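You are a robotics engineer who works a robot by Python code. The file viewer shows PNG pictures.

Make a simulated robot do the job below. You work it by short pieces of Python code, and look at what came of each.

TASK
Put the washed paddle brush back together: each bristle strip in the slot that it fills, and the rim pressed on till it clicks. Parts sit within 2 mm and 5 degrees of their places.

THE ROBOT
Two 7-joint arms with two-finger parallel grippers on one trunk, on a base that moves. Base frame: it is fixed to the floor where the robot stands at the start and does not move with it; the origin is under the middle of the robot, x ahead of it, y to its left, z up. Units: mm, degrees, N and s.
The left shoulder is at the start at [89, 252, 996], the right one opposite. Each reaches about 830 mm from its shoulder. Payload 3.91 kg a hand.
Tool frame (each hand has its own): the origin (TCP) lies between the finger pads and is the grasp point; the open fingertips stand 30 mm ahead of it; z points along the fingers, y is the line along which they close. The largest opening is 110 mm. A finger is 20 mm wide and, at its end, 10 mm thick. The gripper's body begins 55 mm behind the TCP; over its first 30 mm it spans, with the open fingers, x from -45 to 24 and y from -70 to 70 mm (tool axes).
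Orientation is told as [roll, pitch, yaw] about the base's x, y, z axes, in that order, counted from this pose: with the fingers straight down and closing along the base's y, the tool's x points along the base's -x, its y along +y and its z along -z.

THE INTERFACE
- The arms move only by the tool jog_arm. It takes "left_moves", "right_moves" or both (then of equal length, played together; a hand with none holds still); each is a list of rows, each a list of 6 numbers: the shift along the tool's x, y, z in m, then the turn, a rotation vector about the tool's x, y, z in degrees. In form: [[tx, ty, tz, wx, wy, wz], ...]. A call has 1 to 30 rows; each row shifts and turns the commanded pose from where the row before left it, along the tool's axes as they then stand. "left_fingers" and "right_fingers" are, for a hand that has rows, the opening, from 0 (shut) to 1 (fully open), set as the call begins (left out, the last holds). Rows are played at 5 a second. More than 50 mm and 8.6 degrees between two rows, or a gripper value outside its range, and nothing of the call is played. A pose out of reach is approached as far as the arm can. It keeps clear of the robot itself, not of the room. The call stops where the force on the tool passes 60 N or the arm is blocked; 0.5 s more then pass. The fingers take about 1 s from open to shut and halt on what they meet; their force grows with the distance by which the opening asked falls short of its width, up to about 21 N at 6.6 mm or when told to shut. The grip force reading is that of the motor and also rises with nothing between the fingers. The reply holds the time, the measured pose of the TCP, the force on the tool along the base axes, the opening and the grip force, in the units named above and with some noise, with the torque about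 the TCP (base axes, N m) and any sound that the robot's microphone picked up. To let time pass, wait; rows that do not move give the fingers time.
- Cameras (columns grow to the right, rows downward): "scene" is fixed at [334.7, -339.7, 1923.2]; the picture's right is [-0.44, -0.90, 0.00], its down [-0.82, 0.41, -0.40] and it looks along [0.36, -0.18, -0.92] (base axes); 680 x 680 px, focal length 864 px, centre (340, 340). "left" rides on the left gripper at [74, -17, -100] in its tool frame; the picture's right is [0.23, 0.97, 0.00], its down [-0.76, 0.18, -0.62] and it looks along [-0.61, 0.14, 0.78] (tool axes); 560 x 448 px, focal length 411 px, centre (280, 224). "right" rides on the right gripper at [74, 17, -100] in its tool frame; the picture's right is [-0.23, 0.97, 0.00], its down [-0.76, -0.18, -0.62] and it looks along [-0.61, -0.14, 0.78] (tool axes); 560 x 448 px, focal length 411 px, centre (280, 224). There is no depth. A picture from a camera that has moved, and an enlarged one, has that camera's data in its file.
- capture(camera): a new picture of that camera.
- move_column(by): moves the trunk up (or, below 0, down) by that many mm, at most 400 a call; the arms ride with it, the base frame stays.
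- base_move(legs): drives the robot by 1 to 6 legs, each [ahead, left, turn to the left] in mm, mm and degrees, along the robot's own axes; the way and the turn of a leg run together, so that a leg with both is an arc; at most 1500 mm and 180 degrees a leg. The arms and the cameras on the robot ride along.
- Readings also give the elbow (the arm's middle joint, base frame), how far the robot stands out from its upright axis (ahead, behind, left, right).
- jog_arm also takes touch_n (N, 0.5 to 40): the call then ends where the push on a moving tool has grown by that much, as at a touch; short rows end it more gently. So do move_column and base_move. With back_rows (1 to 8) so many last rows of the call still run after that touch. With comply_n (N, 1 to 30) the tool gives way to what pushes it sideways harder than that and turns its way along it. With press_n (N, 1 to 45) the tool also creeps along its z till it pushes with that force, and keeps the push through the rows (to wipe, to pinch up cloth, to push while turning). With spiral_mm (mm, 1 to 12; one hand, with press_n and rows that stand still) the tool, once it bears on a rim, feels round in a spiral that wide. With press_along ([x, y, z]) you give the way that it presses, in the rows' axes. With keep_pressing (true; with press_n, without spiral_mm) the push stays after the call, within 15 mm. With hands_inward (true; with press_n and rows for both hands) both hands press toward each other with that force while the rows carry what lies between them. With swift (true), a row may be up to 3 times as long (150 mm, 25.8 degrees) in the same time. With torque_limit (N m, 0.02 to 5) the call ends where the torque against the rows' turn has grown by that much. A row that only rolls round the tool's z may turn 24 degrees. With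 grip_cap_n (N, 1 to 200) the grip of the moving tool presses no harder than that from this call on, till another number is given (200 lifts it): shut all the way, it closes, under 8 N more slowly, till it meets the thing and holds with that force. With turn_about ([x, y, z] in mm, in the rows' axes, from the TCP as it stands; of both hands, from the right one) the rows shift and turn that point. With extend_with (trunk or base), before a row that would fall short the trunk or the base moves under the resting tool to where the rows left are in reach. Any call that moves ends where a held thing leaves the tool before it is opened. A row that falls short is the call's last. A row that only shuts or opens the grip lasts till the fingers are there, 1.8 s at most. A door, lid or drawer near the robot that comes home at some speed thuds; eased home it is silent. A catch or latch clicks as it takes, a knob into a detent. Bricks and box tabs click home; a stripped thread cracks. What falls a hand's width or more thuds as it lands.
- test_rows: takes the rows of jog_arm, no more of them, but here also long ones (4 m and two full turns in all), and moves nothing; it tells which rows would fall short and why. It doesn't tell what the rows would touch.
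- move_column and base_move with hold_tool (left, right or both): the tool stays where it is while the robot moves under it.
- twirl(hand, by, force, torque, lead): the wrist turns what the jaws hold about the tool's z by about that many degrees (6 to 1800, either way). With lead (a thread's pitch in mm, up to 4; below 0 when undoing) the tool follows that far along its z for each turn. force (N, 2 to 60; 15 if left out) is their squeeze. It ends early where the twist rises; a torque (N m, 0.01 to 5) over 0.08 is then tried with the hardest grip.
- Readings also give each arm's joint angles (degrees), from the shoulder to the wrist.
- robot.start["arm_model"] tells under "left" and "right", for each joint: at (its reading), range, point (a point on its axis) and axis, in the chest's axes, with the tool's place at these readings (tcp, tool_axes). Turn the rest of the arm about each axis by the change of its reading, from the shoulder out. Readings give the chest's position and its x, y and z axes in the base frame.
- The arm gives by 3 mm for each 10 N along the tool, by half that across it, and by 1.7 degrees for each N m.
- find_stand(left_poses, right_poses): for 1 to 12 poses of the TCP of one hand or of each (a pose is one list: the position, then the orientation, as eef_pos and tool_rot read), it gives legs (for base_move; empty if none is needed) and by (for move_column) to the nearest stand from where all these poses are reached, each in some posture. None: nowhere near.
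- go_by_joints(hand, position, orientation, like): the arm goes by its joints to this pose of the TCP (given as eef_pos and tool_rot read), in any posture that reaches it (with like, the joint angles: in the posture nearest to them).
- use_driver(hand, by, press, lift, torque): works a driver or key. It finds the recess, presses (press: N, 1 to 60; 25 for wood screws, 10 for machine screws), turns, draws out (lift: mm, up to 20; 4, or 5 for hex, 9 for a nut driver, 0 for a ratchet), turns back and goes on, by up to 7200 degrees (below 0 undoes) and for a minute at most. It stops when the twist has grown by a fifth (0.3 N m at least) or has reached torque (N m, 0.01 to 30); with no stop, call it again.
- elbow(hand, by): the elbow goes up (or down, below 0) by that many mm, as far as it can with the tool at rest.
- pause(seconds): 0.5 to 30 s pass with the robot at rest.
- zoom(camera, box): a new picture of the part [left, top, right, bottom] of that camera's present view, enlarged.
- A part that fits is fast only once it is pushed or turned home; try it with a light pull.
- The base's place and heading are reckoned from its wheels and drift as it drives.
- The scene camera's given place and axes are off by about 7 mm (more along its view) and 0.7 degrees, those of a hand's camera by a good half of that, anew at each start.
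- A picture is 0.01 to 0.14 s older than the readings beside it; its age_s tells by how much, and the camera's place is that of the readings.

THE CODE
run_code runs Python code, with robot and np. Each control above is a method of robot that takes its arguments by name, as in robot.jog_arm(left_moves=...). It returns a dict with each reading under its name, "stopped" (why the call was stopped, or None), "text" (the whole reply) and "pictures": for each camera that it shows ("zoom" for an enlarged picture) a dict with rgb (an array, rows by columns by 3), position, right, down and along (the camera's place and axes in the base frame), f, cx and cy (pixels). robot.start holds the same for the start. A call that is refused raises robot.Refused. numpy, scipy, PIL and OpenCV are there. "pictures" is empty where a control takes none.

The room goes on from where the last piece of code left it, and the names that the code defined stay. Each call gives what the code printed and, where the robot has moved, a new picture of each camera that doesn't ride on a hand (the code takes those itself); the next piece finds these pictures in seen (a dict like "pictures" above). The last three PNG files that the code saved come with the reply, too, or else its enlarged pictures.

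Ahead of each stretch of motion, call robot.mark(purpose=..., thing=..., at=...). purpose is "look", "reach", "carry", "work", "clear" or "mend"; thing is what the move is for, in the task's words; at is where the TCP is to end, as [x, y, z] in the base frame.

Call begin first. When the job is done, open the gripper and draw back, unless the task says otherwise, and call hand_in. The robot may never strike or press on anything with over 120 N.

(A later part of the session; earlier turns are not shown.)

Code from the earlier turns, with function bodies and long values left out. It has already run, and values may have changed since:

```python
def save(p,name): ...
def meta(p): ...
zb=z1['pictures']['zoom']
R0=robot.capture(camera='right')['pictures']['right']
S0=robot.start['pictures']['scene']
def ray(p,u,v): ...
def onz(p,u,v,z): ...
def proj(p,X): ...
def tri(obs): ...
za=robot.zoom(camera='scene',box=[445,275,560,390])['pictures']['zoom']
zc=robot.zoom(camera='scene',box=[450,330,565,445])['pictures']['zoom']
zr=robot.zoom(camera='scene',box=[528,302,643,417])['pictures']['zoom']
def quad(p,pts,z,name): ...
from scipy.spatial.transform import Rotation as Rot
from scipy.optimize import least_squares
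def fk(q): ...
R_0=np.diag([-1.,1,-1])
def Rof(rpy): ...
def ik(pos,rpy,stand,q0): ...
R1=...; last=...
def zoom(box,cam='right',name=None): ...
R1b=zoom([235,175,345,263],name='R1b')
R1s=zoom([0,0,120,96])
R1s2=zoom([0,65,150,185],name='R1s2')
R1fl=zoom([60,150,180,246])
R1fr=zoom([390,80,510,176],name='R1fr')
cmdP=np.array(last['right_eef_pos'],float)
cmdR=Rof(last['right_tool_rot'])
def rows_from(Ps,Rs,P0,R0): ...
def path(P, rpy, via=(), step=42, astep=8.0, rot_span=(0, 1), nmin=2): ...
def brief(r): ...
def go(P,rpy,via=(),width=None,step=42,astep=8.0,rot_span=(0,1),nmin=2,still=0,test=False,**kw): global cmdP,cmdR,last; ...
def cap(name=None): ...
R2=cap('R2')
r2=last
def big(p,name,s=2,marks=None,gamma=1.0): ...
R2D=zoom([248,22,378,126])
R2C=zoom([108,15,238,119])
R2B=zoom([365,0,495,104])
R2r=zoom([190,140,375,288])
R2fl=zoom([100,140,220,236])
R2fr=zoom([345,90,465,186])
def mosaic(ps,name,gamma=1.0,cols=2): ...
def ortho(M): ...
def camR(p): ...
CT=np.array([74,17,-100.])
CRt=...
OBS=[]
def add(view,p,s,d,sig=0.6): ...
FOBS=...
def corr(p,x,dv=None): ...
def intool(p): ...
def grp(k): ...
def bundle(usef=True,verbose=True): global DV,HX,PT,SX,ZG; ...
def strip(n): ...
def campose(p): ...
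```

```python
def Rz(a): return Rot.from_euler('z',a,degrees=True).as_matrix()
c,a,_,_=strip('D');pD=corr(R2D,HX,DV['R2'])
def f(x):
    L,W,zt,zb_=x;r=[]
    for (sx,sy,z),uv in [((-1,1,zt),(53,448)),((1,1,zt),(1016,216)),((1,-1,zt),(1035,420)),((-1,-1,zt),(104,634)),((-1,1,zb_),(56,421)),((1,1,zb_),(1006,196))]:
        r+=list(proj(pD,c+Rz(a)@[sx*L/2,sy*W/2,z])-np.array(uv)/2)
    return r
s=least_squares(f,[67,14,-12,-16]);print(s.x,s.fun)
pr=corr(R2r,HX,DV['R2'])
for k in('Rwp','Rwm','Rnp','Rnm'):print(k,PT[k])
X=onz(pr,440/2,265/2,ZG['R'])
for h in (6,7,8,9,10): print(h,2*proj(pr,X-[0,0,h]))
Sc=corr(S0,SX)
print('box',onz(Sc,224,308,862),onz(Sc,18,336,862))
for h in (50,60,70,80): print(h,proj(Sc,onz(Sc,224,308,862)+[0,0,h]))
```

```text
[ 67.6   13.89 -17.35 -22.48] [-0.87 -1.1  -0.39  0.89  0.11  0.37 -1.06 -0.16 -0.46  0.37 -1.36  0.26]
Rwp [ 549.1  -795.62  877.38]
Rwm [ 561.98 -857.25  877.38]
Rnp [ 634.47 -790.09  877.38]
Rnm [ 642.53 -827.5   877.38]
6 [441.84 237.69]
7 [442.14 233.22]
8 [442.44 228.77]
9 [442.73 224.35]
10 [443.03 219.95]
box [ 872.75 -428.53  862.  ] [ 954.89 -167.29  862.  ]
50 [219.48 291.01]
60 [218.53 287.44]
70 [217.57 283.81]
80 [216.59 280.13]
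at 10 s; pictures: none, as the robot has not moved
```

```python
def rebase(p=None):
    global cmdP,cmdR
    P,e=campose(p if p is not None else cap());cmdP=P;cmdR=Rof(e);print('pose',P,e)
rebase()
c,a,_,_=strip('D');tg=[c[0],c[1],c[2]-12.5+30]
robot.mark(purpose='reach',thing='longest bristle strip',at=np.round(tg).tolist())
go(tg,[0,0,a-90],via=[[tg[0],tg[1],975],[tg[0],tg[1],945]],width=68,step=22)
R3=cap('R3');print(campose(R3))
```

```text
pose [ 629.   -704.09 1016.11] [ -0.1   -0.06 -96.94]
cmd [ 648.24 -717.37  907.72]
stopped None
clock: 11.2
right_eef_pos: [647.1, -717.1, 906.5]
right_tool_rot: [-0.1, 0.0, -96.9]
right_contact_force: [-1.0, 1.1, 0.1]
right_moment: [-0.02, -0.01, 0.0]
right_width: 68.0
right_gripper_force: 0.1
right_joint angles: [67.1, 122.9, -42.0, 104.0, -64.1, 78.2, -73.6]
right_elbow: [343.8, -743.0, 1148.7]
right joints allow a turn about the tool's z of: [270.0, -100.0]
robot x, y, heading: [151.4, -235.2, 18.2]
chest position: [221.1, -209.4, 1007.4]
(array([ 648.23, -716.22,  905.82]), array([ -0.12,  -0.06, -96.89]))
at 11 s; pictures: scene, R3.png
```

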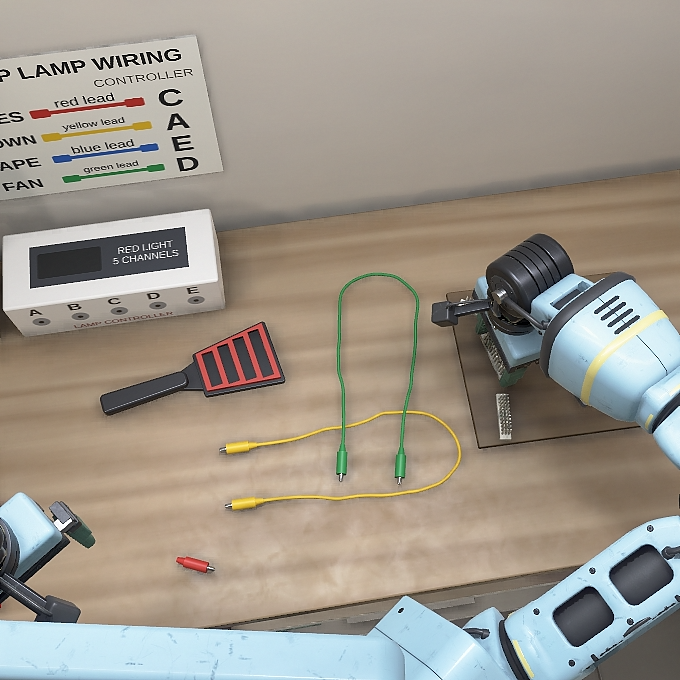

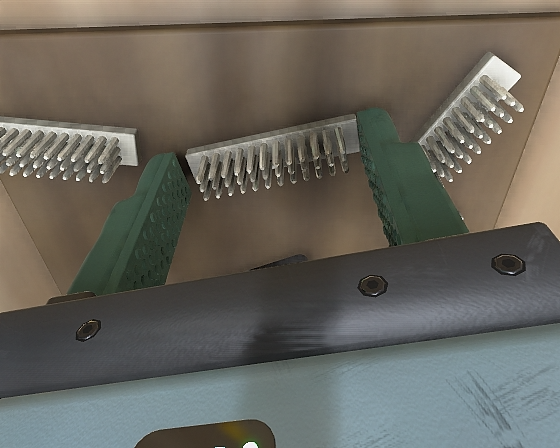

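```python
R3D=zoom([150,70,390,262]);R3C=zoom([0,90,150,210]);R3B=zoom([370,45,550,189])
for p,n in((R3D,'D'),(R3C,'C'),(R3B,'B')):
    m=[proj(corr(p,HX),PT[n+k]) for k in('np','nm','fp','fm')];print(n,2*np.array(m).ravel())
    big(p,'R3'+n,marks=m)
```

```text
D [209.27 525.04 244.92 608.31 891.16 389.38 904.79 480.71]
C [-321.45  457.14 -254.69  608.33  714.49  547.17  744.22  692.3 ]
B [283.42 902.22 385.35 960.07 828.23 331.71 936.52 410.34]
at 11 s; pictures: R3D.png, R3C.png, R3B.png
```

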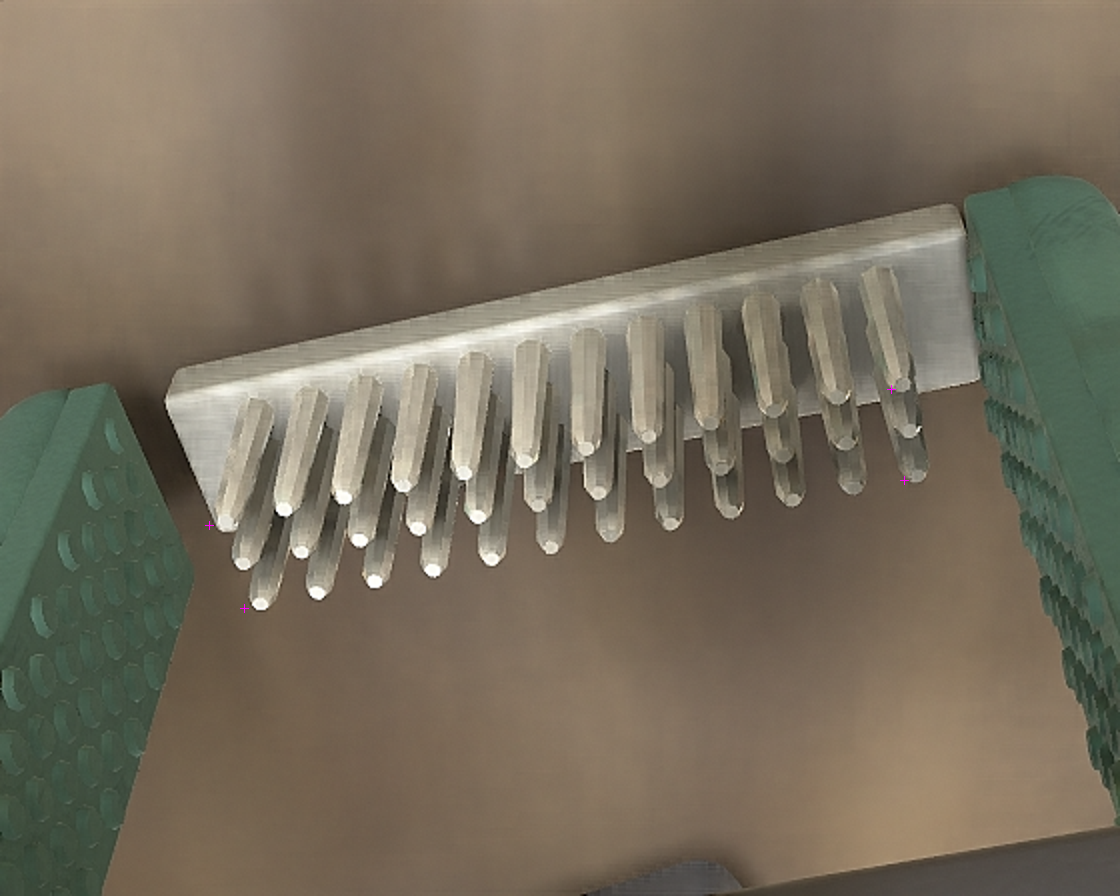

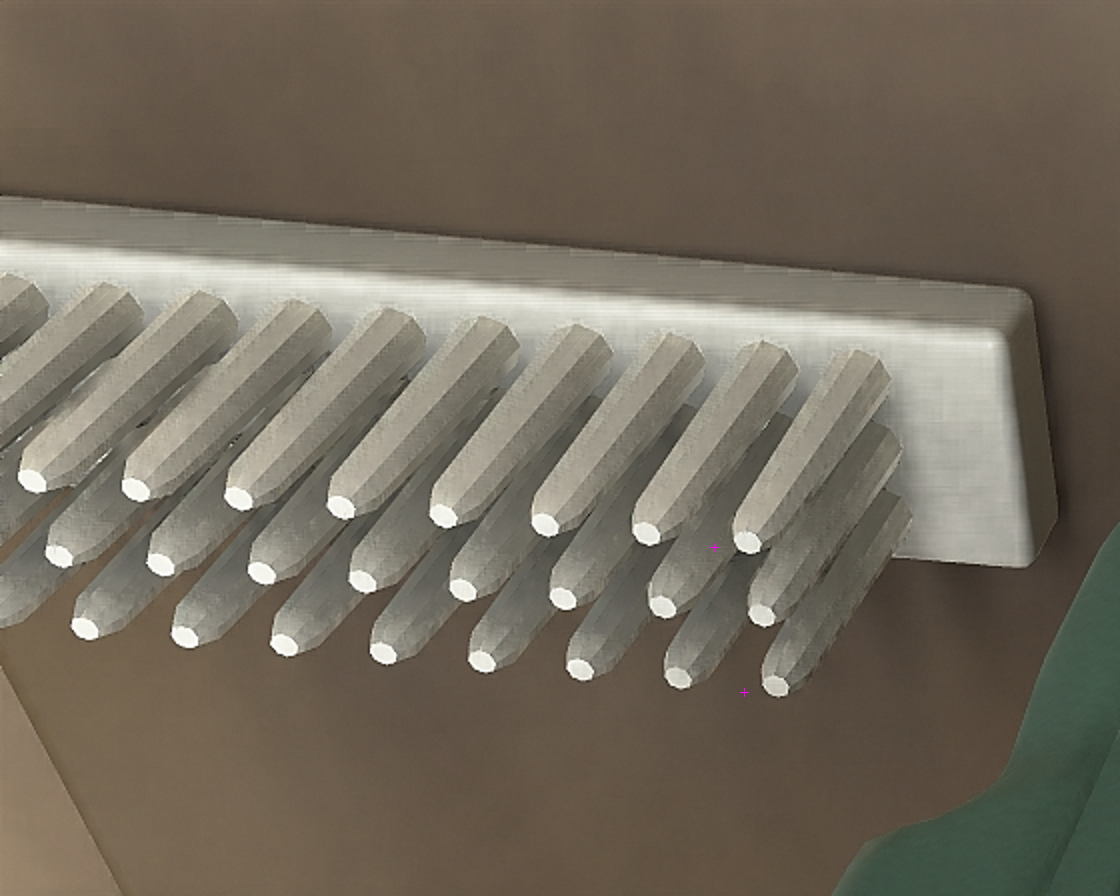

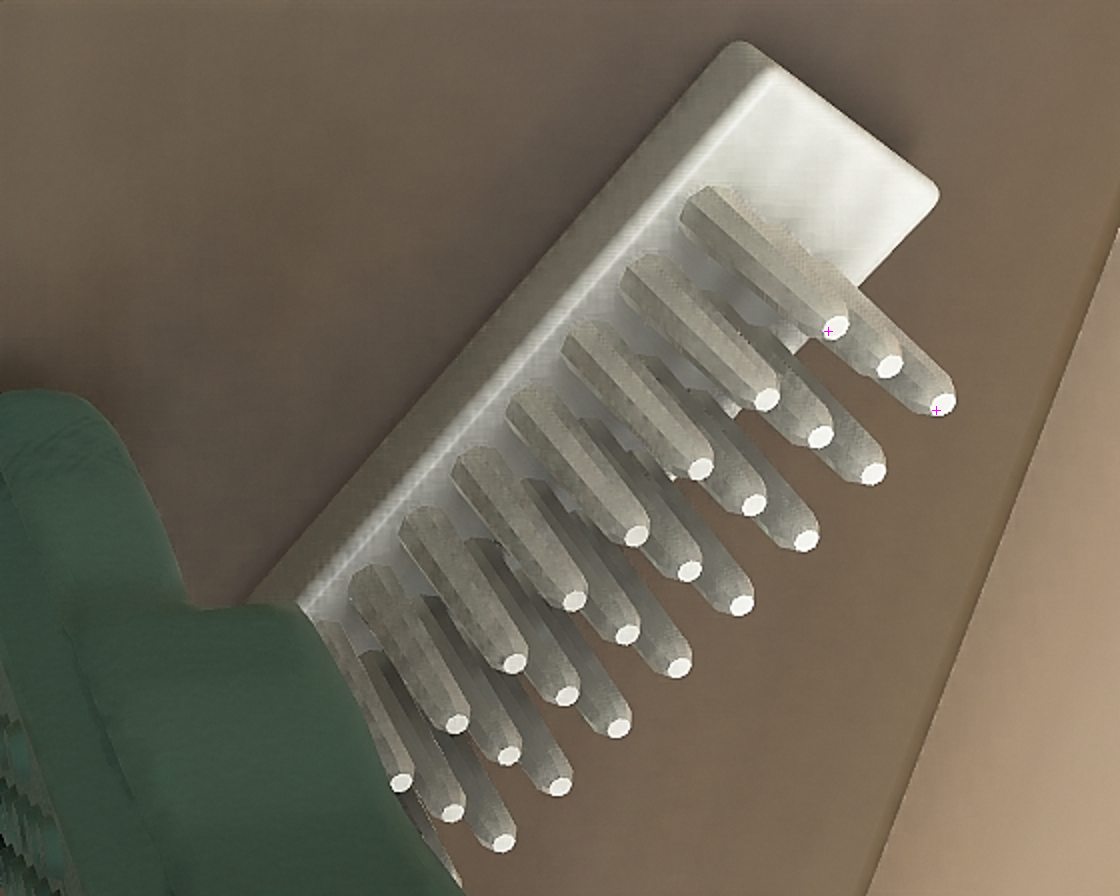

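```python
add('R3',R3D,2,dict(Dnp=(226,523),Dnm=(260,604),Dfp=(902,384),Dfm=(916,475)))
add('R3',R3C,2,dict(Cfp=(748,542),Cfm=(776,686)))
add('R3',R3B,2,dict(Bfp=(835,327),Bfm=(943,404)))
FOBS+=[(R3D,68,-1,1,108/2,381/2),(R3D,68,-1,-1,194/2,578/2),(R3D,68,1,1,963/2,197/2)]
bundle()
for n in ['A','B','C','D','s1','s4']: print(n,strip(n))
P,e=campose(R3);print('tip centre in tool',Rof(e).T@(strip('D')[0]-P))
```

```text
rms 0.59 max 2.7 hand [ 4.82  5.05 -8.24  0.12 -0.08 -0.03] sd [0.22 0.2  0.62 0.08 0.08 0.06] in tool [ 0.05  4.95 -9.6 ]
scene [-9.27 -1.33 14.9   0.62  0.31 -0.19] fing [9.74 0.74] {'R': np.float64(876.58), 's': np.float64(871.48), 'tip': np.float64(889.26)} [0.78 1.88 0.57]
{'R1': array([-0.08,  0.04,  0.1 , -0.02, -0.01,  0.01]), 'R2': array([ 0.2 , -0.2 , -0.41,  0.  , -0.05,  0.05]), 'R3': array([-0.13,  0.16,  0.31,  0.  ,  0.  , -0.06])}
A (array([ 699.12, -794.38,  889.26]), np.float64(60.47), np.float64(33.48), np.float64(8.19))
B (array([ 715.2 , -731.44,  889.26]), np.float64(39.4), np.float64(39.89), np.float64(8.05))
C (array([ 571.68, -685.3 ,  889.26]), np.float64(-25.77), np.float64(46.37), np.float64(8.05))
D (array([ 648.83, -717.89,  889.26]), np.float64(-7.0), np.float64(52.82), np.float64(8.0))
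s1 (array([ 794.92, -378.65,  871.48]), np.float64(-6.57), np.float64(48.91), np.float64(14.91))
s4 (array([ 787.51, -444.15,  871.48]), np.float64(-6.44), np.float64(68.57), np.float64(14.75))
tip centre in tool [-1.57  0.82 16.56]
at 11 s; pictures: none, as the robot has not moved
```

```python
def grip(w,**kw):
    global last
    last=robot.jog_arm(right_moves=[[0.]*6],right_fingers=w/110,**kw);brief(last);return last
grip(0,grip_cap_n=15)
R4D=zoom([150,70,390,262]);big(R4D,'R4D');print(campose(R4D))
```

```text
stopped None
clock: 12.2
right_eef_pos: [647.1, -717.0, 906.6]
right_tool_rot: [-0.1, 0.0, -96.9]
right_contact_force: [-0.5, 0.1, -0.2]
right_mean force: [-0.36, 0.23, 0.32]
right_moment: [0.0, 0.0, -0.03]
right_width: 54.3
right_gripper_force: 13.4
right_joint angles: [67.1, 122.9, -42.0, 104.1, -64.1, 78.2, -73.6]
right_elbow: [343.8, -743.0, 1148.7]
right joints allow a turn about the tool's z of: [270.0, -100.0]
robot x, y, heading: [151.4, -235.2, 18.2]
chest position: [221.2, -209.4, 1007.4]
(array([ 648.28, -716.11,  905.9 ]), array([ -0.09,  -0.06, -96.89]))
at 12 s; pictures: scene, R4D.png
```

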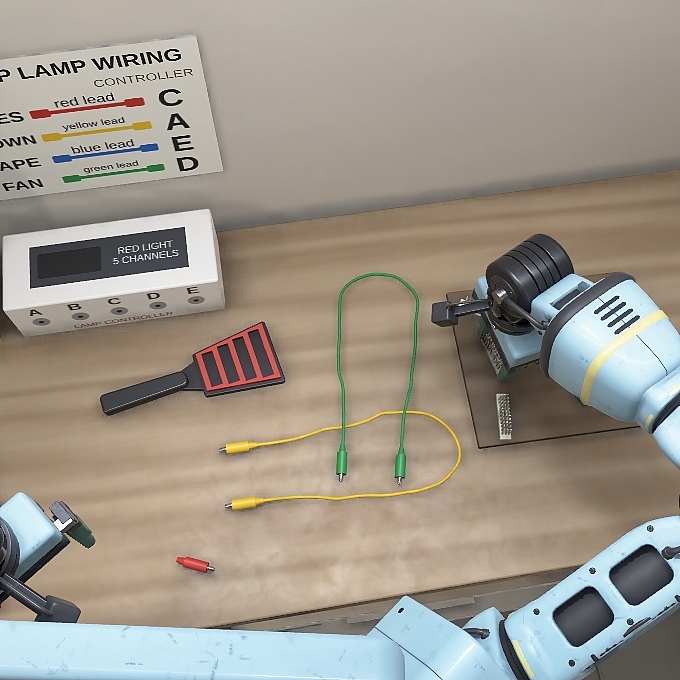

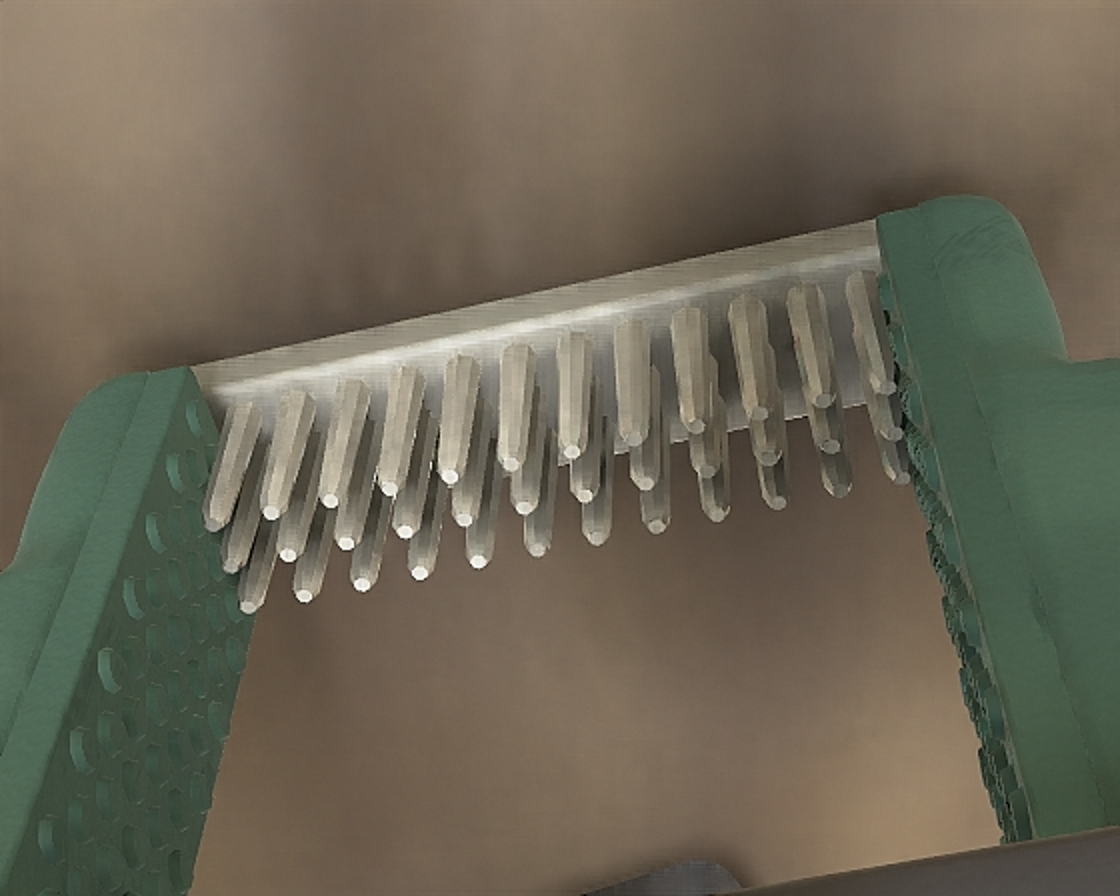

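```python
rebase()
c,a,_,_=strip('s4');tg=np.array([c[0],c[1],c[2]+39.1+25])-Rof([0,0,a-90])@[-1.57,0,0]
robot.mark(purpose='carry',thing='longest bristle strip',at=np.round(tg-[0,0,30]).tolist())
via=[cmdP+[0,0,75],tg+[0,0,45]]
t=go(tg,[0,0,-96.5],via=via,test=True)
if 'every row' in t['text']:
    go(tg,[0,0,-96.5],via=via,step=38,still=1)
    R5=cap('R5');print(campose(R5))
    R5D=zoom([150,70,390,262]);big(R5D,'R5D')
    R5s=zoom([160,0,400,192]);big(R5s,'R5s')
```

```text
pose [ 648.28 -716.11  905.9 ] [ -0.09  -0.06 -96.89]
10 every row is in reach
cmd [ 787.68 -442.59  935.58]
stopped None
clock: 14.9
right_eef_pos: [789.6, -444.2, 940.0]
right_tool_rot: [0.0, 0.0, -96.9]
right_contact_force: [-1.1, 0.1, -0.5]
right_moment: [0.0, -0.03, 0.0]
right_width: 54.4
right_gripper_force: 12.3
right_joint angles: [2.6, 135.1, 26.1, 90.9, -52.7, 75.9, -45.5]
right_elbow: [537.2, -607.6, 1183.9]
right joints allow a turn about the tool's z of: [220.0, -130.0]
robot x, y, heading: [151.4, -235.2, 18.2]
chest position: [221.1, -209.4, 1007.4]
(array([ 789.58, -442.38,  938.13]), array([ -0.03,  -0.09, -96.88]))
at 15 s; pictures: scene, R5.png, R5D.png, R5s.png
```

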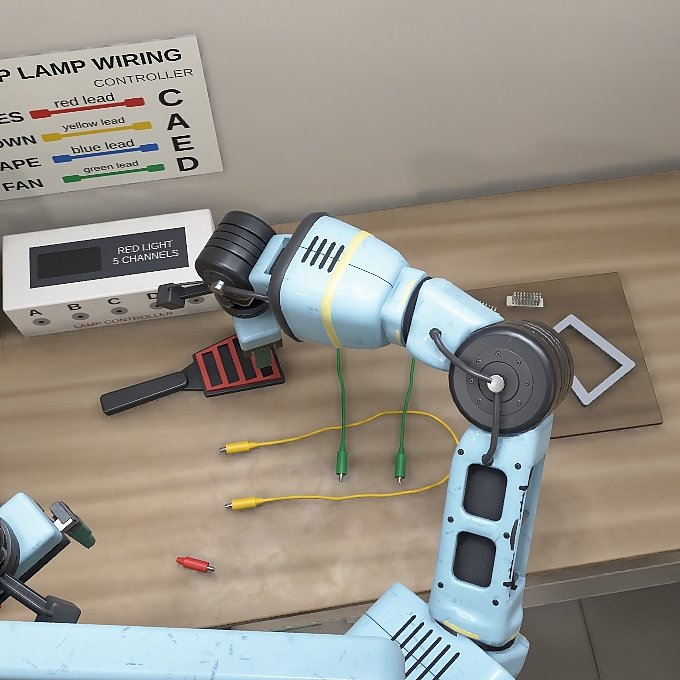

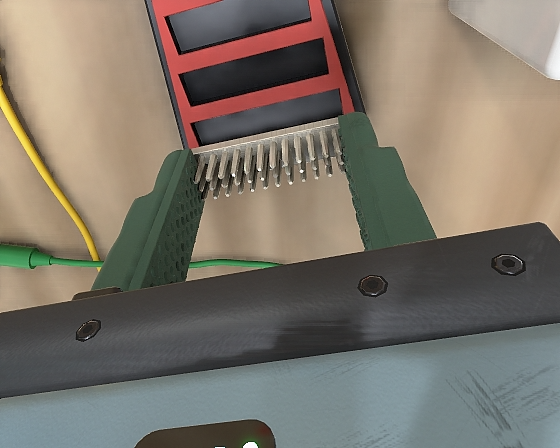

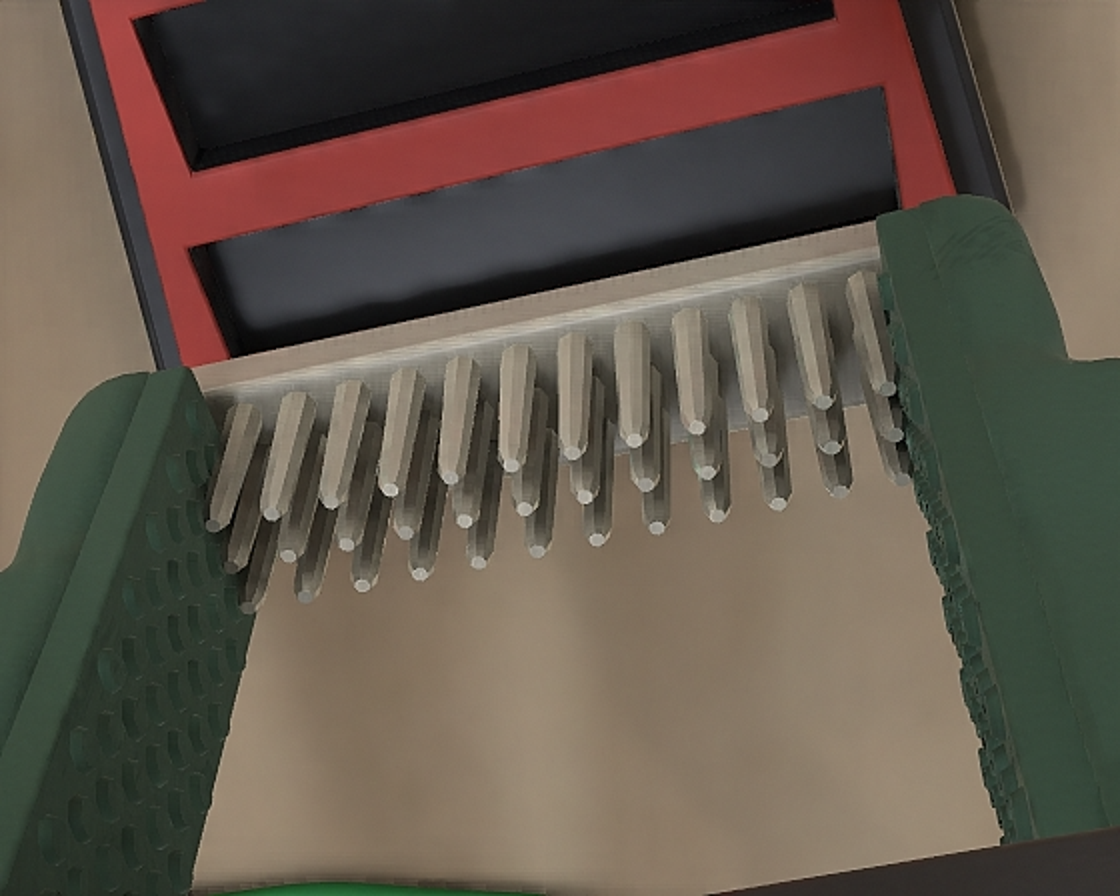

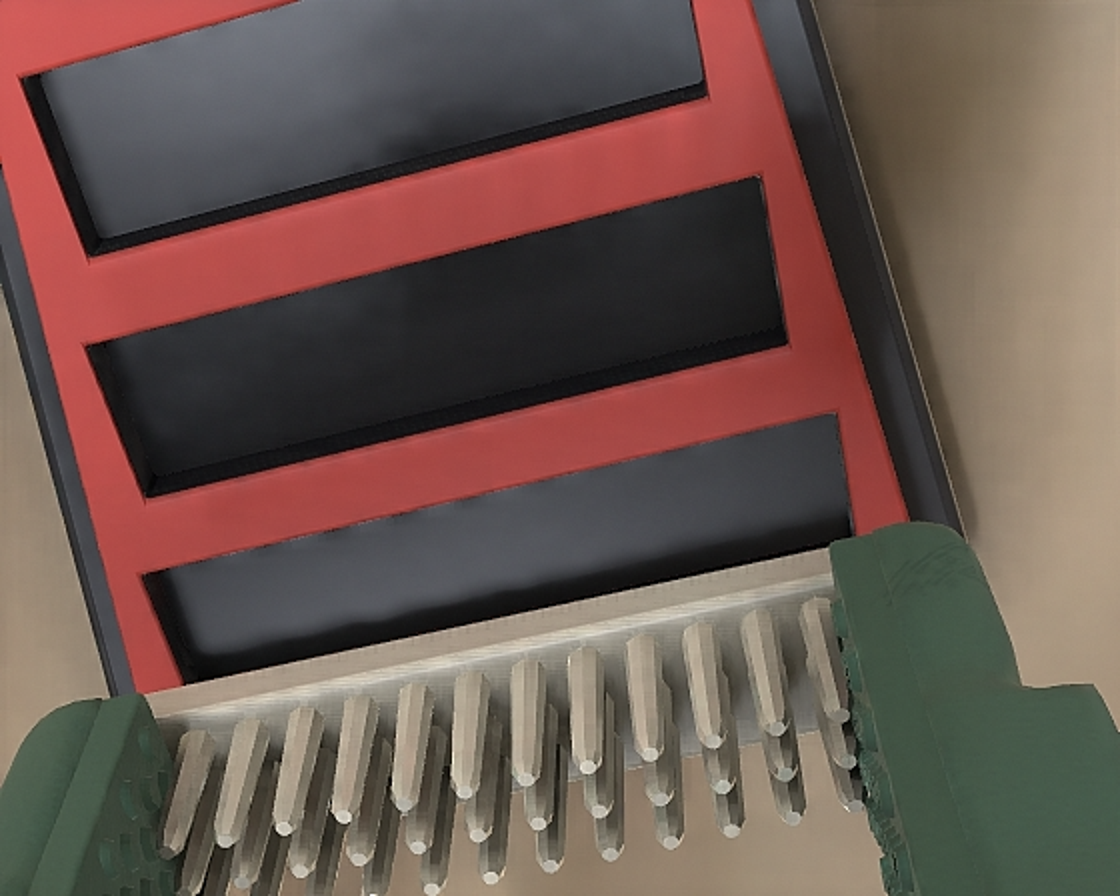

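```python
from scipy.ndimage import map_coordinates
def redness(p):
    a=p['rgb'].astype(float);return a[...,0]-(a[...,1]+a[...,2])/2
# brush frame: x along the slots (away from robot), y toward the handle
def plate(g):
    pitch,w,L1,dL,ya,yb,wa,wb=g;Q=[]
    for i in range(4):
        y=(1.5-i)*pitch;L=L1+i*dL
        Q.append(np.array([[-L/2,y+w/2,0],[L/2,y+w/2,0],[L/2,y-w/2,0],[-L/2,y-w/2,0]]))
    Q.append(np.array([[-wa/2,ya,0],[-wb/2,-yb,0],[wb/2,-yb,0],[wa/2,ya,0]]))
    return Q  # red lies to the left of each edge
def edges_of(Q): return [(q[i],q[(i+1)%4]) for q in Q for i in range(4)]
def find_edges(p,E,pose,img,rng=1.5,minc=25,dark=None):
    out=[];R=Rz(pose[3])
    for j,(a,b) in enumerate(E):
        L=np.linalg.norm(b-a);d=(b-a)/L;n=np.array([-d[1],d[0],0])
        for s in np.arange(2,L-1.9,1.5):
            t=np.linspace(-rng,rng,61);uv=proj(p,(a+d*s+t[:,None]*n)@R.T+pose[:3])
            if uv.min()<2 or (uv>np.array(img.shape[::-1])-3).any(): continue
            v=map_coordinates(img,[uv[:,1]-.5,uv[:,0]-.5],order=1);l,h=v[:10].mean(),v[-10:].mean()
            if h-l<minc or v[-10:].std()>.15*(h-l) or v[:10].std()>.15*(h-l): continue
            if dark is not None and p['rgb'][int(uv[3,1]),int(uv[3,0])].max()>dark: continue
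            k=np.where((v[:-1]<(l+h)/2)&(v[1:]>=(l+h)/2))[0]
            if len(k)!=1: continue
            k=k[0];fr=((l+h)/2-v[k])/(v[k+1]-v[k]);out.append((j,*(uv[k]+(uv[k+1]-uv[k])*fr)))
    return np.array(out)
def backp(p,uv,z):
    d=p['along']+np.outer(uv[:,0]-p['cx'],p['right'])/p['f']+np.outer(uv[:,1]-p['cy'],p['down'])/p['f']
    return p['position']+d*((z-p['position'][2])/d[:,2])[:,None]
def eres(p,E,pose,o):
    E=np.array(E)[o[:,0].astype(int)]
    X=(backp(p,o[:,1:],pose[2]+E[:,0,2])-pose[:3])@Rz(pose[3])
    d=E[:,1]-E[:,0];d/=np.linalg.norm(d,axis=1)[:,None];return np.cross(d,X-E[:,0])[:,2]
G=np.array([22,14.8,48.9,6.55,47.4,47.4,53.6,81.6]);BP=np.r_[(strip('s1')[0]+strip('s4')[0])/2,-6.5]
pz=corr(zb,SX)
for it in range(2):
    o=find_edges(pz,edges_of(plate(G)),BP,pz['rgb'][...,0].astype(float),minc=50)
    s=least_squares(lambda x:eres(pz,edges_of(plate(x[3:])),np.r_[x[:2],BP[2],x[2]],o),np.r_[BP[:2],BP[3],G],loss='soft_l1',f_scale=.05)
    BP=np.r_[s.x[:2],BP[2],s.x[2]];G=s.x[3:];print(len(o),BP,G,np.median(abs(s.fun)))
def fit_brush(p,B0,use=range(16),name=None):
    pc=corr(p,HX);B=np.array(B0,float);E=edges_of(plate(G))
    for rng in (3.2,1.5,1.0):
        o=find_edges(pc,E,B,pc['rgb'][...,0].astype(float),rng,40,dark=125);o=o[np.isin(o[:,0],list(use))]
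        s=least_squares(lambda x:eres(pc,E,x,o),B,loss='soft_l1',f_scale=.05);B=s.x
    print('brush',B,'n',len(o),'res',np.median(abs(s.fun)).round(3),sorted(set(o[:,0].astype(int).tolist())))
    if name: big(p,name,marks=[proj(pc,q@Rz(B[3]).T+B[:3]) for q in plate(G)])
    return B
B5=fit_brush(R5s,BP,name='fit')
fit_brush(R1b,BP)
TL=dict(A=33.45,B=39.89,C=46.36,D=52.82)
def held(p,n,uv):
    pc=corr(intool(p),HX);L=TL[n];M=np.array([[4.01,-L/2,0],[-4.01,-L/2,0],[4.01,L/2,0],[-4.01,L/2,0]])
    s=least_squares(lambda x:(proj(pc,M@Rz(x[3]).T+x[:3])-np.array(uv)/2).ravel(),[0,0,17,0]);print('held',s.x,s.fun)
    return s.x
h=held(R5D,'D',[(213,526),(248,607),(888,388),(903,479)])
pc=corr(intool(R5D),HX)
print(2*proj(pc,np.array([[6.95,y,22.3] for y in(-24,0,24)])@Rz(h[3]).T+h[:3]))
```

```text
570 [ 791.16 -411.4   871.48   -6.38] [22.02 15.07 49.27  6.53 47.46 47.45 53.98 81.91] 0.018974355997077197
573 [ 791.16 -411.4   871.48   -6.38] [22.02 15.06 49.28  6.52 47.46 47.45 53.98 81.93] 0.019544280941866
brush [ 790.84 -411.56  871.84   -6.45] n 210 res 0.03 [4, 5, 6, 7, 8, 9, 10, 11, 12, 13, 15]
brush [ 791.72 -411.18  870.89   -6.45] n 362 res 0.023 [0, 1, 2, 3, 4, 5, 6, 7, 8, 9, 10, 11, 12, 13, 14, 15]
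held [-1.79  0.02 16.79  0.03] [-0.   -0.31  0.05  0.34  0.09 -0.02 -0.13 -0.  ]
[[269.4  350.89]
 [540.39 292.3 ]
 [823.05 231.18]]
at 15 s; pictures: fit.png
```

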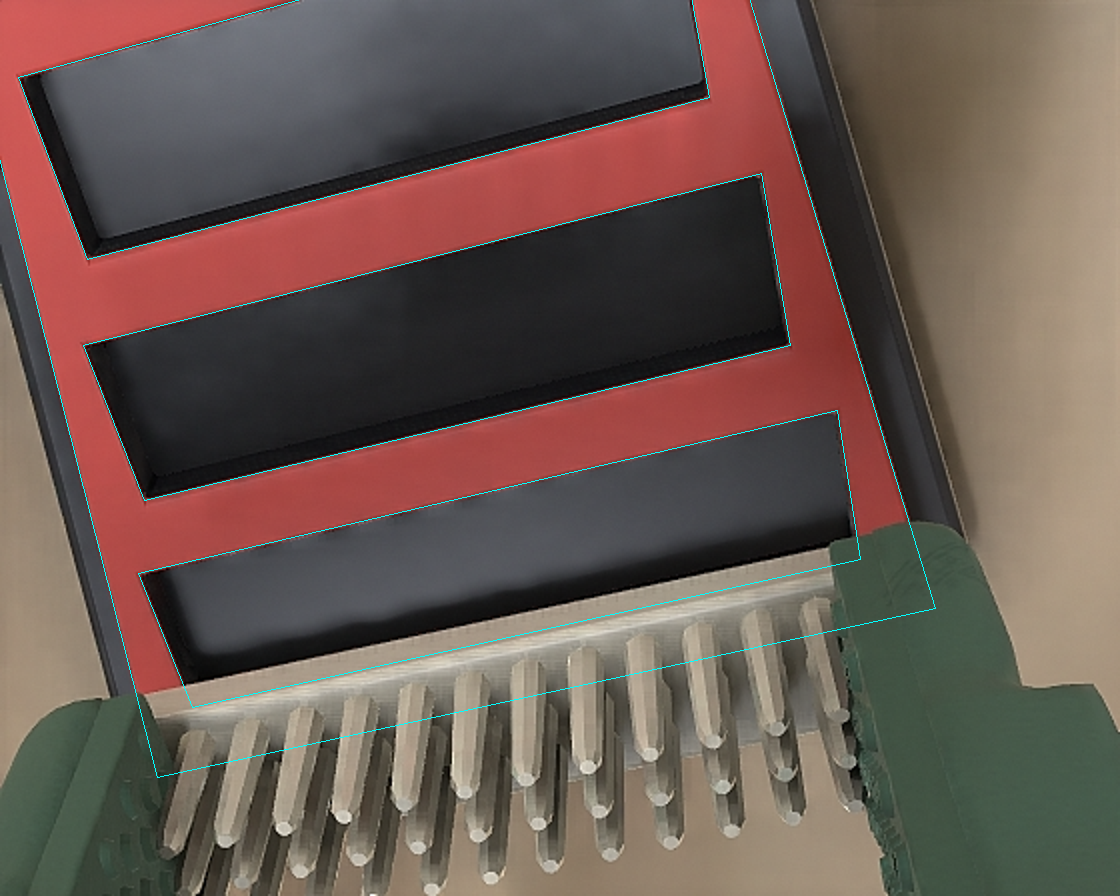

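```python
def slot_c(B,i): return B[:3]+Rz(B[3])@[0,(1.5-i)*G[0],0]
def tcp_for(B,i,h,dz):
    R=Rof([0,0,B[3]-90+h[3]])
    return slot_c(B,i)+[0,0,dz]-R@(h[:3]+[0,0,22.4]),R
def err(p,B,i,h):
    P,e=campose(p);X=P+Rof(e)@(h[:3]+[0,0,22.4]);d=Rz(B[3]).T@(X-slot_c(B,i))
    print('pose',P,e,'strip bottom rel. slot',d,'yaw err',round(e[2]+90-h[3]-B[3],2));return d
rebase();err(R5s,B5,3,h)
tg,R=tcp_for(B5,3,h,3.5)
go(tg,R,via=[tg+[0,0,10]],step=8,still=1)
R6s=zoom([150,20,390,212]);B6=fit_brush(R6s,B5,name='fit');err(R6s,B6,3,h)
```

```text
pose [ 789.58 -442.38  938.13] [ -0.03  -0.09 -96.88]
pose [ 789.58 -442.38  938.13] [ -0.03  -0.09 -96.88] strip bottom rel. slot [ 2.19  0.4  27.1 ] yaw err -0.46
cmd [ 787.31 -442.59  914.53]
stopped None
clock: 16.0
right_eef_pos: [785.6, -445.0, 914.4]
right_tool_rot: [0.3, 0.3, -96.4]
right_contact_force: [-0.8, -1.0, 0.0]
right_moment: [-0.01, -0.01, 0.01]
right_width: 54.4
right_gripper_force: 12.0
right_joint angles: [1.4, 133.7, 25.0, 93.5, -54.5, 72.4, -44.8]
right_elbow: [538.6, -614.5, 1178.3]
right joints allow a turn about the tool's z of: [220.0, -130.0]
robot x, y, heading: [151.4, -235.2, 18.2]
chest position: [221.1, -209.4, 1007.4]
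brush [ 792.32 -411.83  871.84   -6.49] n 185 res 0.029 [5, 6, 7, 8, 9, 10, 11, 12, 13, 14]
pose [ 788.29 -444.4   912.79] [  0.13   0.37 -96.45] strip bottom rel. slot [-0.22 -1.33  1.75] yaw err 0.01
at 16 s; pictures: scene, fit.png
```

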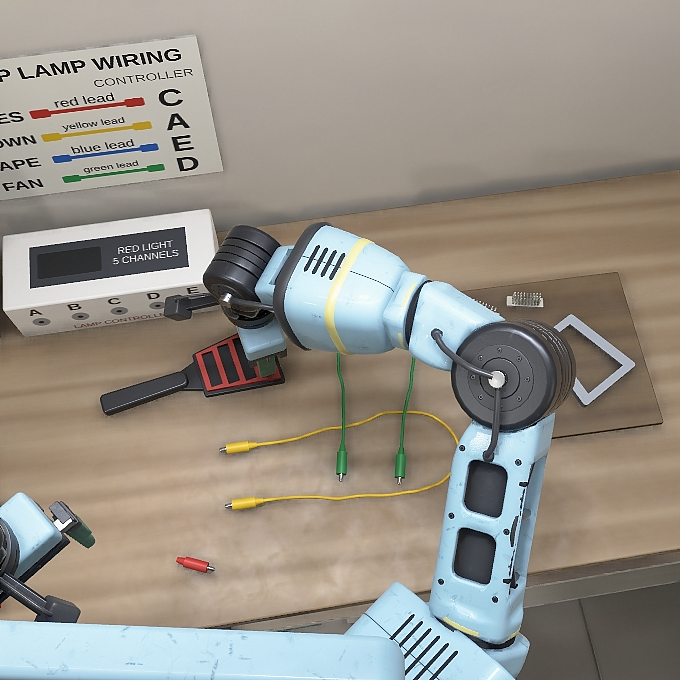

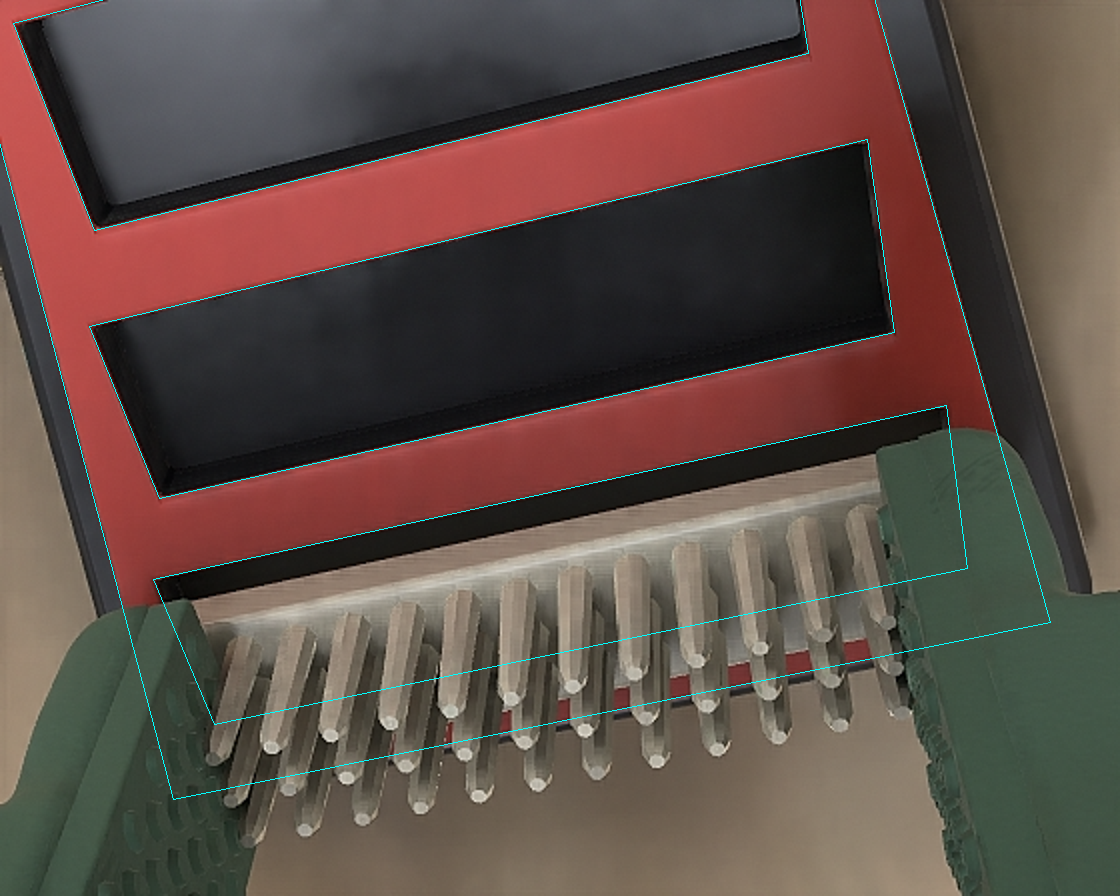

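```python
r=robot.pause(seconds=0.5);brief(r)
R6s=zoom([150,20,390,212]);B6=fit_brush(R6s,B6);err(R6s,B6,3,h)
```

```text
stopped None
clock: 16.5
right_eef_pos: [785.8, -445.2, 914.6]
right_tool_rot: [0.3, 0.3, -96.4]
right_contact_force: [-0.2, -0.2, -0.7]
right_mean force: [0.3, -0.03, 0.01]
right_moment: [0.03, 0.0, -0.03]
right_width: 54.4
right_gripper_force: 12.3
right_joint angles: [1.5, 133.7, 25.0, 93.4, -54.5, 72.4, -44.9]
right_elbow: [538.6, -614.5, 1178.3]
robot x, y, heading: [151.4, -235.2, 18.2]
chest position: [221.2, -209.4, 1007.4]
brush [ 792.34 -411.76  871.71   -6.49] n 187 res 0.028 [5, 6, 7, 8, 9, 10, 11, 12, 13, 14, 15]
pose [ 788.49 -444.59  912.98] [  0.13   0.38 -96.45] strip bottom rel. slot [ 0.01 -1.57  2.07] yaw err 0.01
at 17 s; pictures: scene, 083_zoom.png
```

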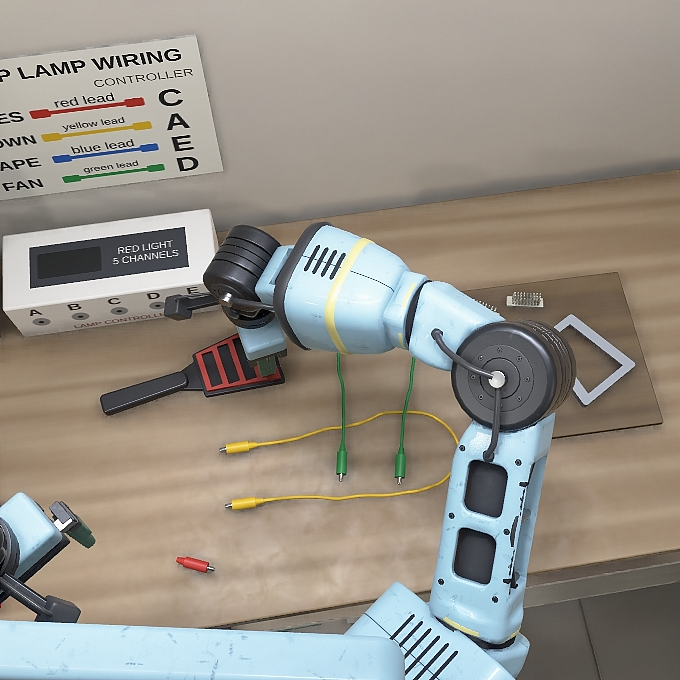

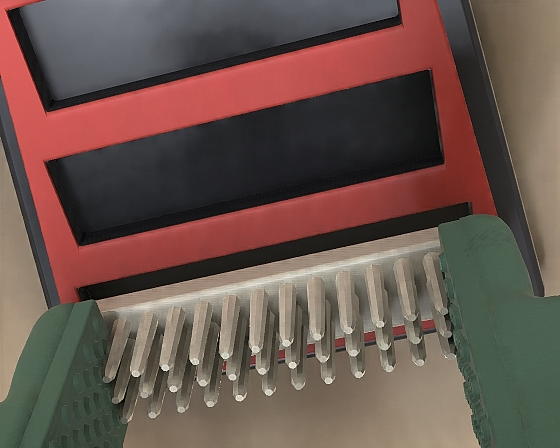

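```python
def nudge(d,B,dz,dyaw=0,**kw):
    v=-(Rz(B[3])@[d[0],d[1],0])+[0,0,dz]
    return go(cmdP+v,Rz(dyaw)@cmdR,**kw)
d=err(R6s,B6,3,h)
nudge(d,B6,-0.8,still=2)
R7s=zoom([150,20,390,212]);B7=fit_brush(R7s,B6,name='fit');d=err(R7s,B7,3,h)
```

```text
pose [ 788.49 -444.59  912.98] [  0.13   0.38 -96.45] strip bottom rel. slot [ 0.01 -1.57  2.07] yaw err 0.01
cmd [ 787.48 -441.03  913.73]
stopped None
clock: 17.4
right_eef_pos: [786.5, -442.4, 912.2]
right_tool_rot: [0.3, 0.3, -96.4]
right_contact_force: [-0.5, -0.1, 0.6]
right_mean force: [0.44, -0.22, -0.53]
right_moment: [0.02, -0.01, -0.03]
right_width: 54.4
right_gripper_force: 12.1
right_joint angles: [1.1, 133.9, 25.1, 93.6, -54.5, 72.0, -44.6]
right_elbow: [538.6, -612.4, 1177.0]
right joints allow a turn about the tool's z of: [220.0, -130.0]
robot x, y, heading: [151.4, -235.2, 18.2]
chest position: [221.2, -209.4, 1007.4]
brush [ 818.82 -415.7   871.77   -6.51] n 82 res 0.027 [4, 6, 8, 10, 12, 14]
pose [ 785.79 -442.92  911.03] [  0.13   0.42 -96.47] strip bottom rel. slot [-29.62   0.73   0.06] yaw err 0.01
at 17 s; pictures: scene, fit.png
```

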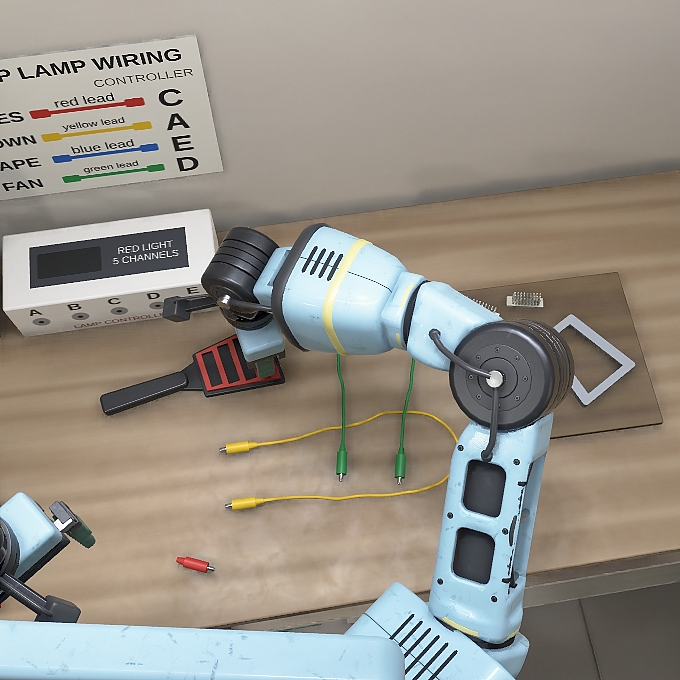

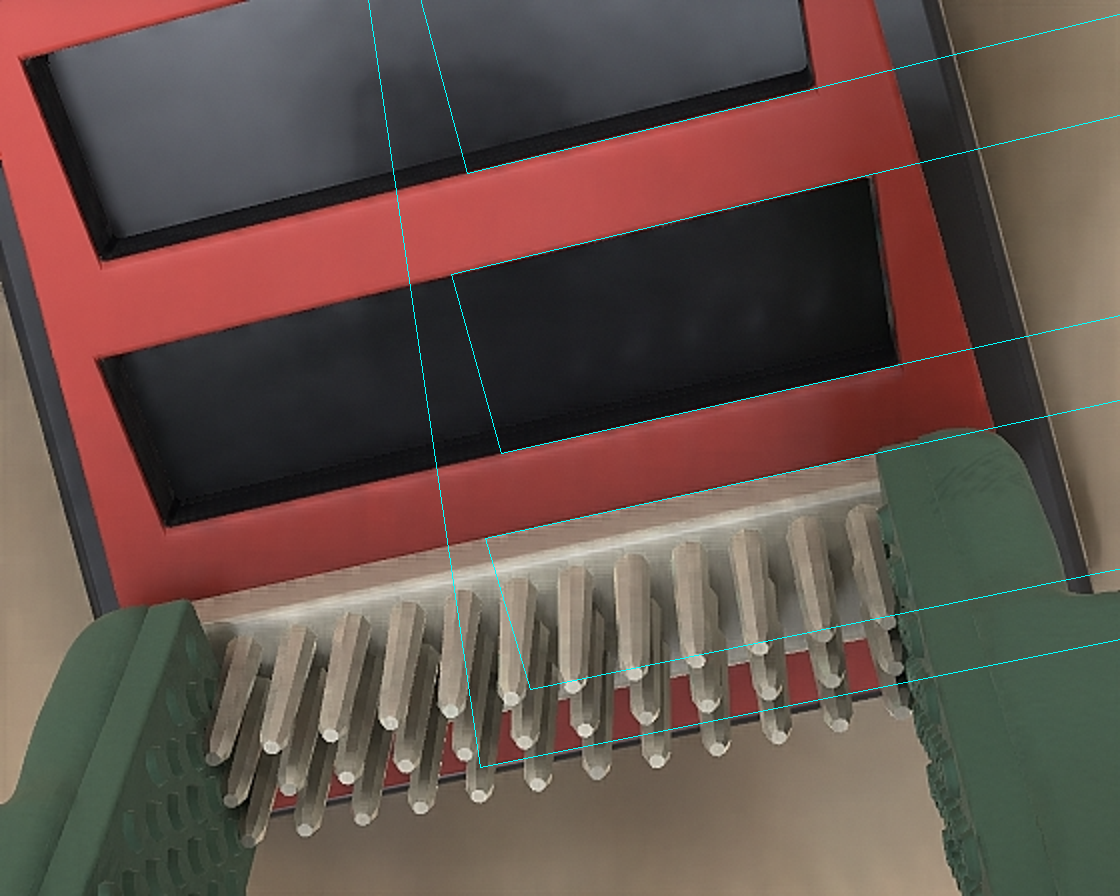

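```python
def fit_brush(p,B0,use=range(16),name=None):
    pc=corr(p,HX);E=edges_of(plate(G));img=pc['rgb'][...,0].astype(float);best=None
    for dx in(-3,-1.5,0,1.5,3):
        for dy in(-3,-1.5,0,1.5,3):
            B=np.array(B0,float)+[dx,dy,0,0];o=find_edges(pc,E,B,img,2.2,40,dark=125)
            n=np.isin(o[:,0],list(use)).sum() if len(o) else 0
            if best is None or n>best[0]: best=(n,B)
    B=best[1]
    for rng in (2.2,1.5,1.0):
        o=find_edges(pc,E,B,img,rng,40,dark=125);o=o[np.isin(o[:,0],list(use))]
        s=least_squares(lambda x:eres(pc,E,x,o),B,loss='soft_l1',f_scale=.05);B=s.x
    print('brush',B,'n',len(o),'res',np.median(abs(s.fun)).round(3),sorted(set(o[:,0].astype(int).tolist())))
    if name: big(p,name,marks=[proj(pc,q@Rz(B[3]).T+B[:3]) for q in plate(G)])
    return B
B7=fit_brush(R7s,B5);d=err(R7s,B7,3,h)
r=robot.pause(seconds=0.5);brief(r)
R7s=zoom([150,20,390,212]);B7=fit_brush(R7s,B5);d=err(R7s,B7,3,h)
big(zoom([170,100,270,180]),'c',gamma=.7)
```

```text
brush [ 789.6  -412.33  871.86   -6.5 ] n 146 res 0.025 [4, 5, 6, 7, 8, 9, 10, 11, 14]
pose [ 785.79 -442.92  911.03] [  0.13   0.42 -96.47] strip bottom rel. slot [-0.21  0.7  -0.03] yaw err 0.01
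stopped None
clock: 17.9
right_eef_pos: [786.4, -442.4, 912.3]
right_tool_rot: [0.3, 0.3, -96.4]
right_contact_force: [0.1, -0.4, -0.3]
right_mean force: [-0.05, 0.08, 0.09]
right_moment: [0.01, -0.02, 0.0]
right_width: 54.4
right_gripper_force: 12.1
right_joint angles: [1.1, 133.9, 25.1, 93.6, -54.5, 72.0, -44.6]
right_elbow: [538.6, -612.4, 1177.0]
robot x, y, heading: [151.4, -235.2, 18.2]
chest position: [221.2, -209.4, 1007.4]
brush [ 789.58 -412.3   871.93   -6.5 ] n 147 res 0.028 [4, 5, 6, 7, 8, 9, 10, 11, 14]
pose [ 785.69 -442.93  911.13] [  0.13   0.41 -96.46] strip bottom rel. slot [-0.28  0.64  0.01] yaw err 0.02
at 18 s; pictures: scene, c.png
```

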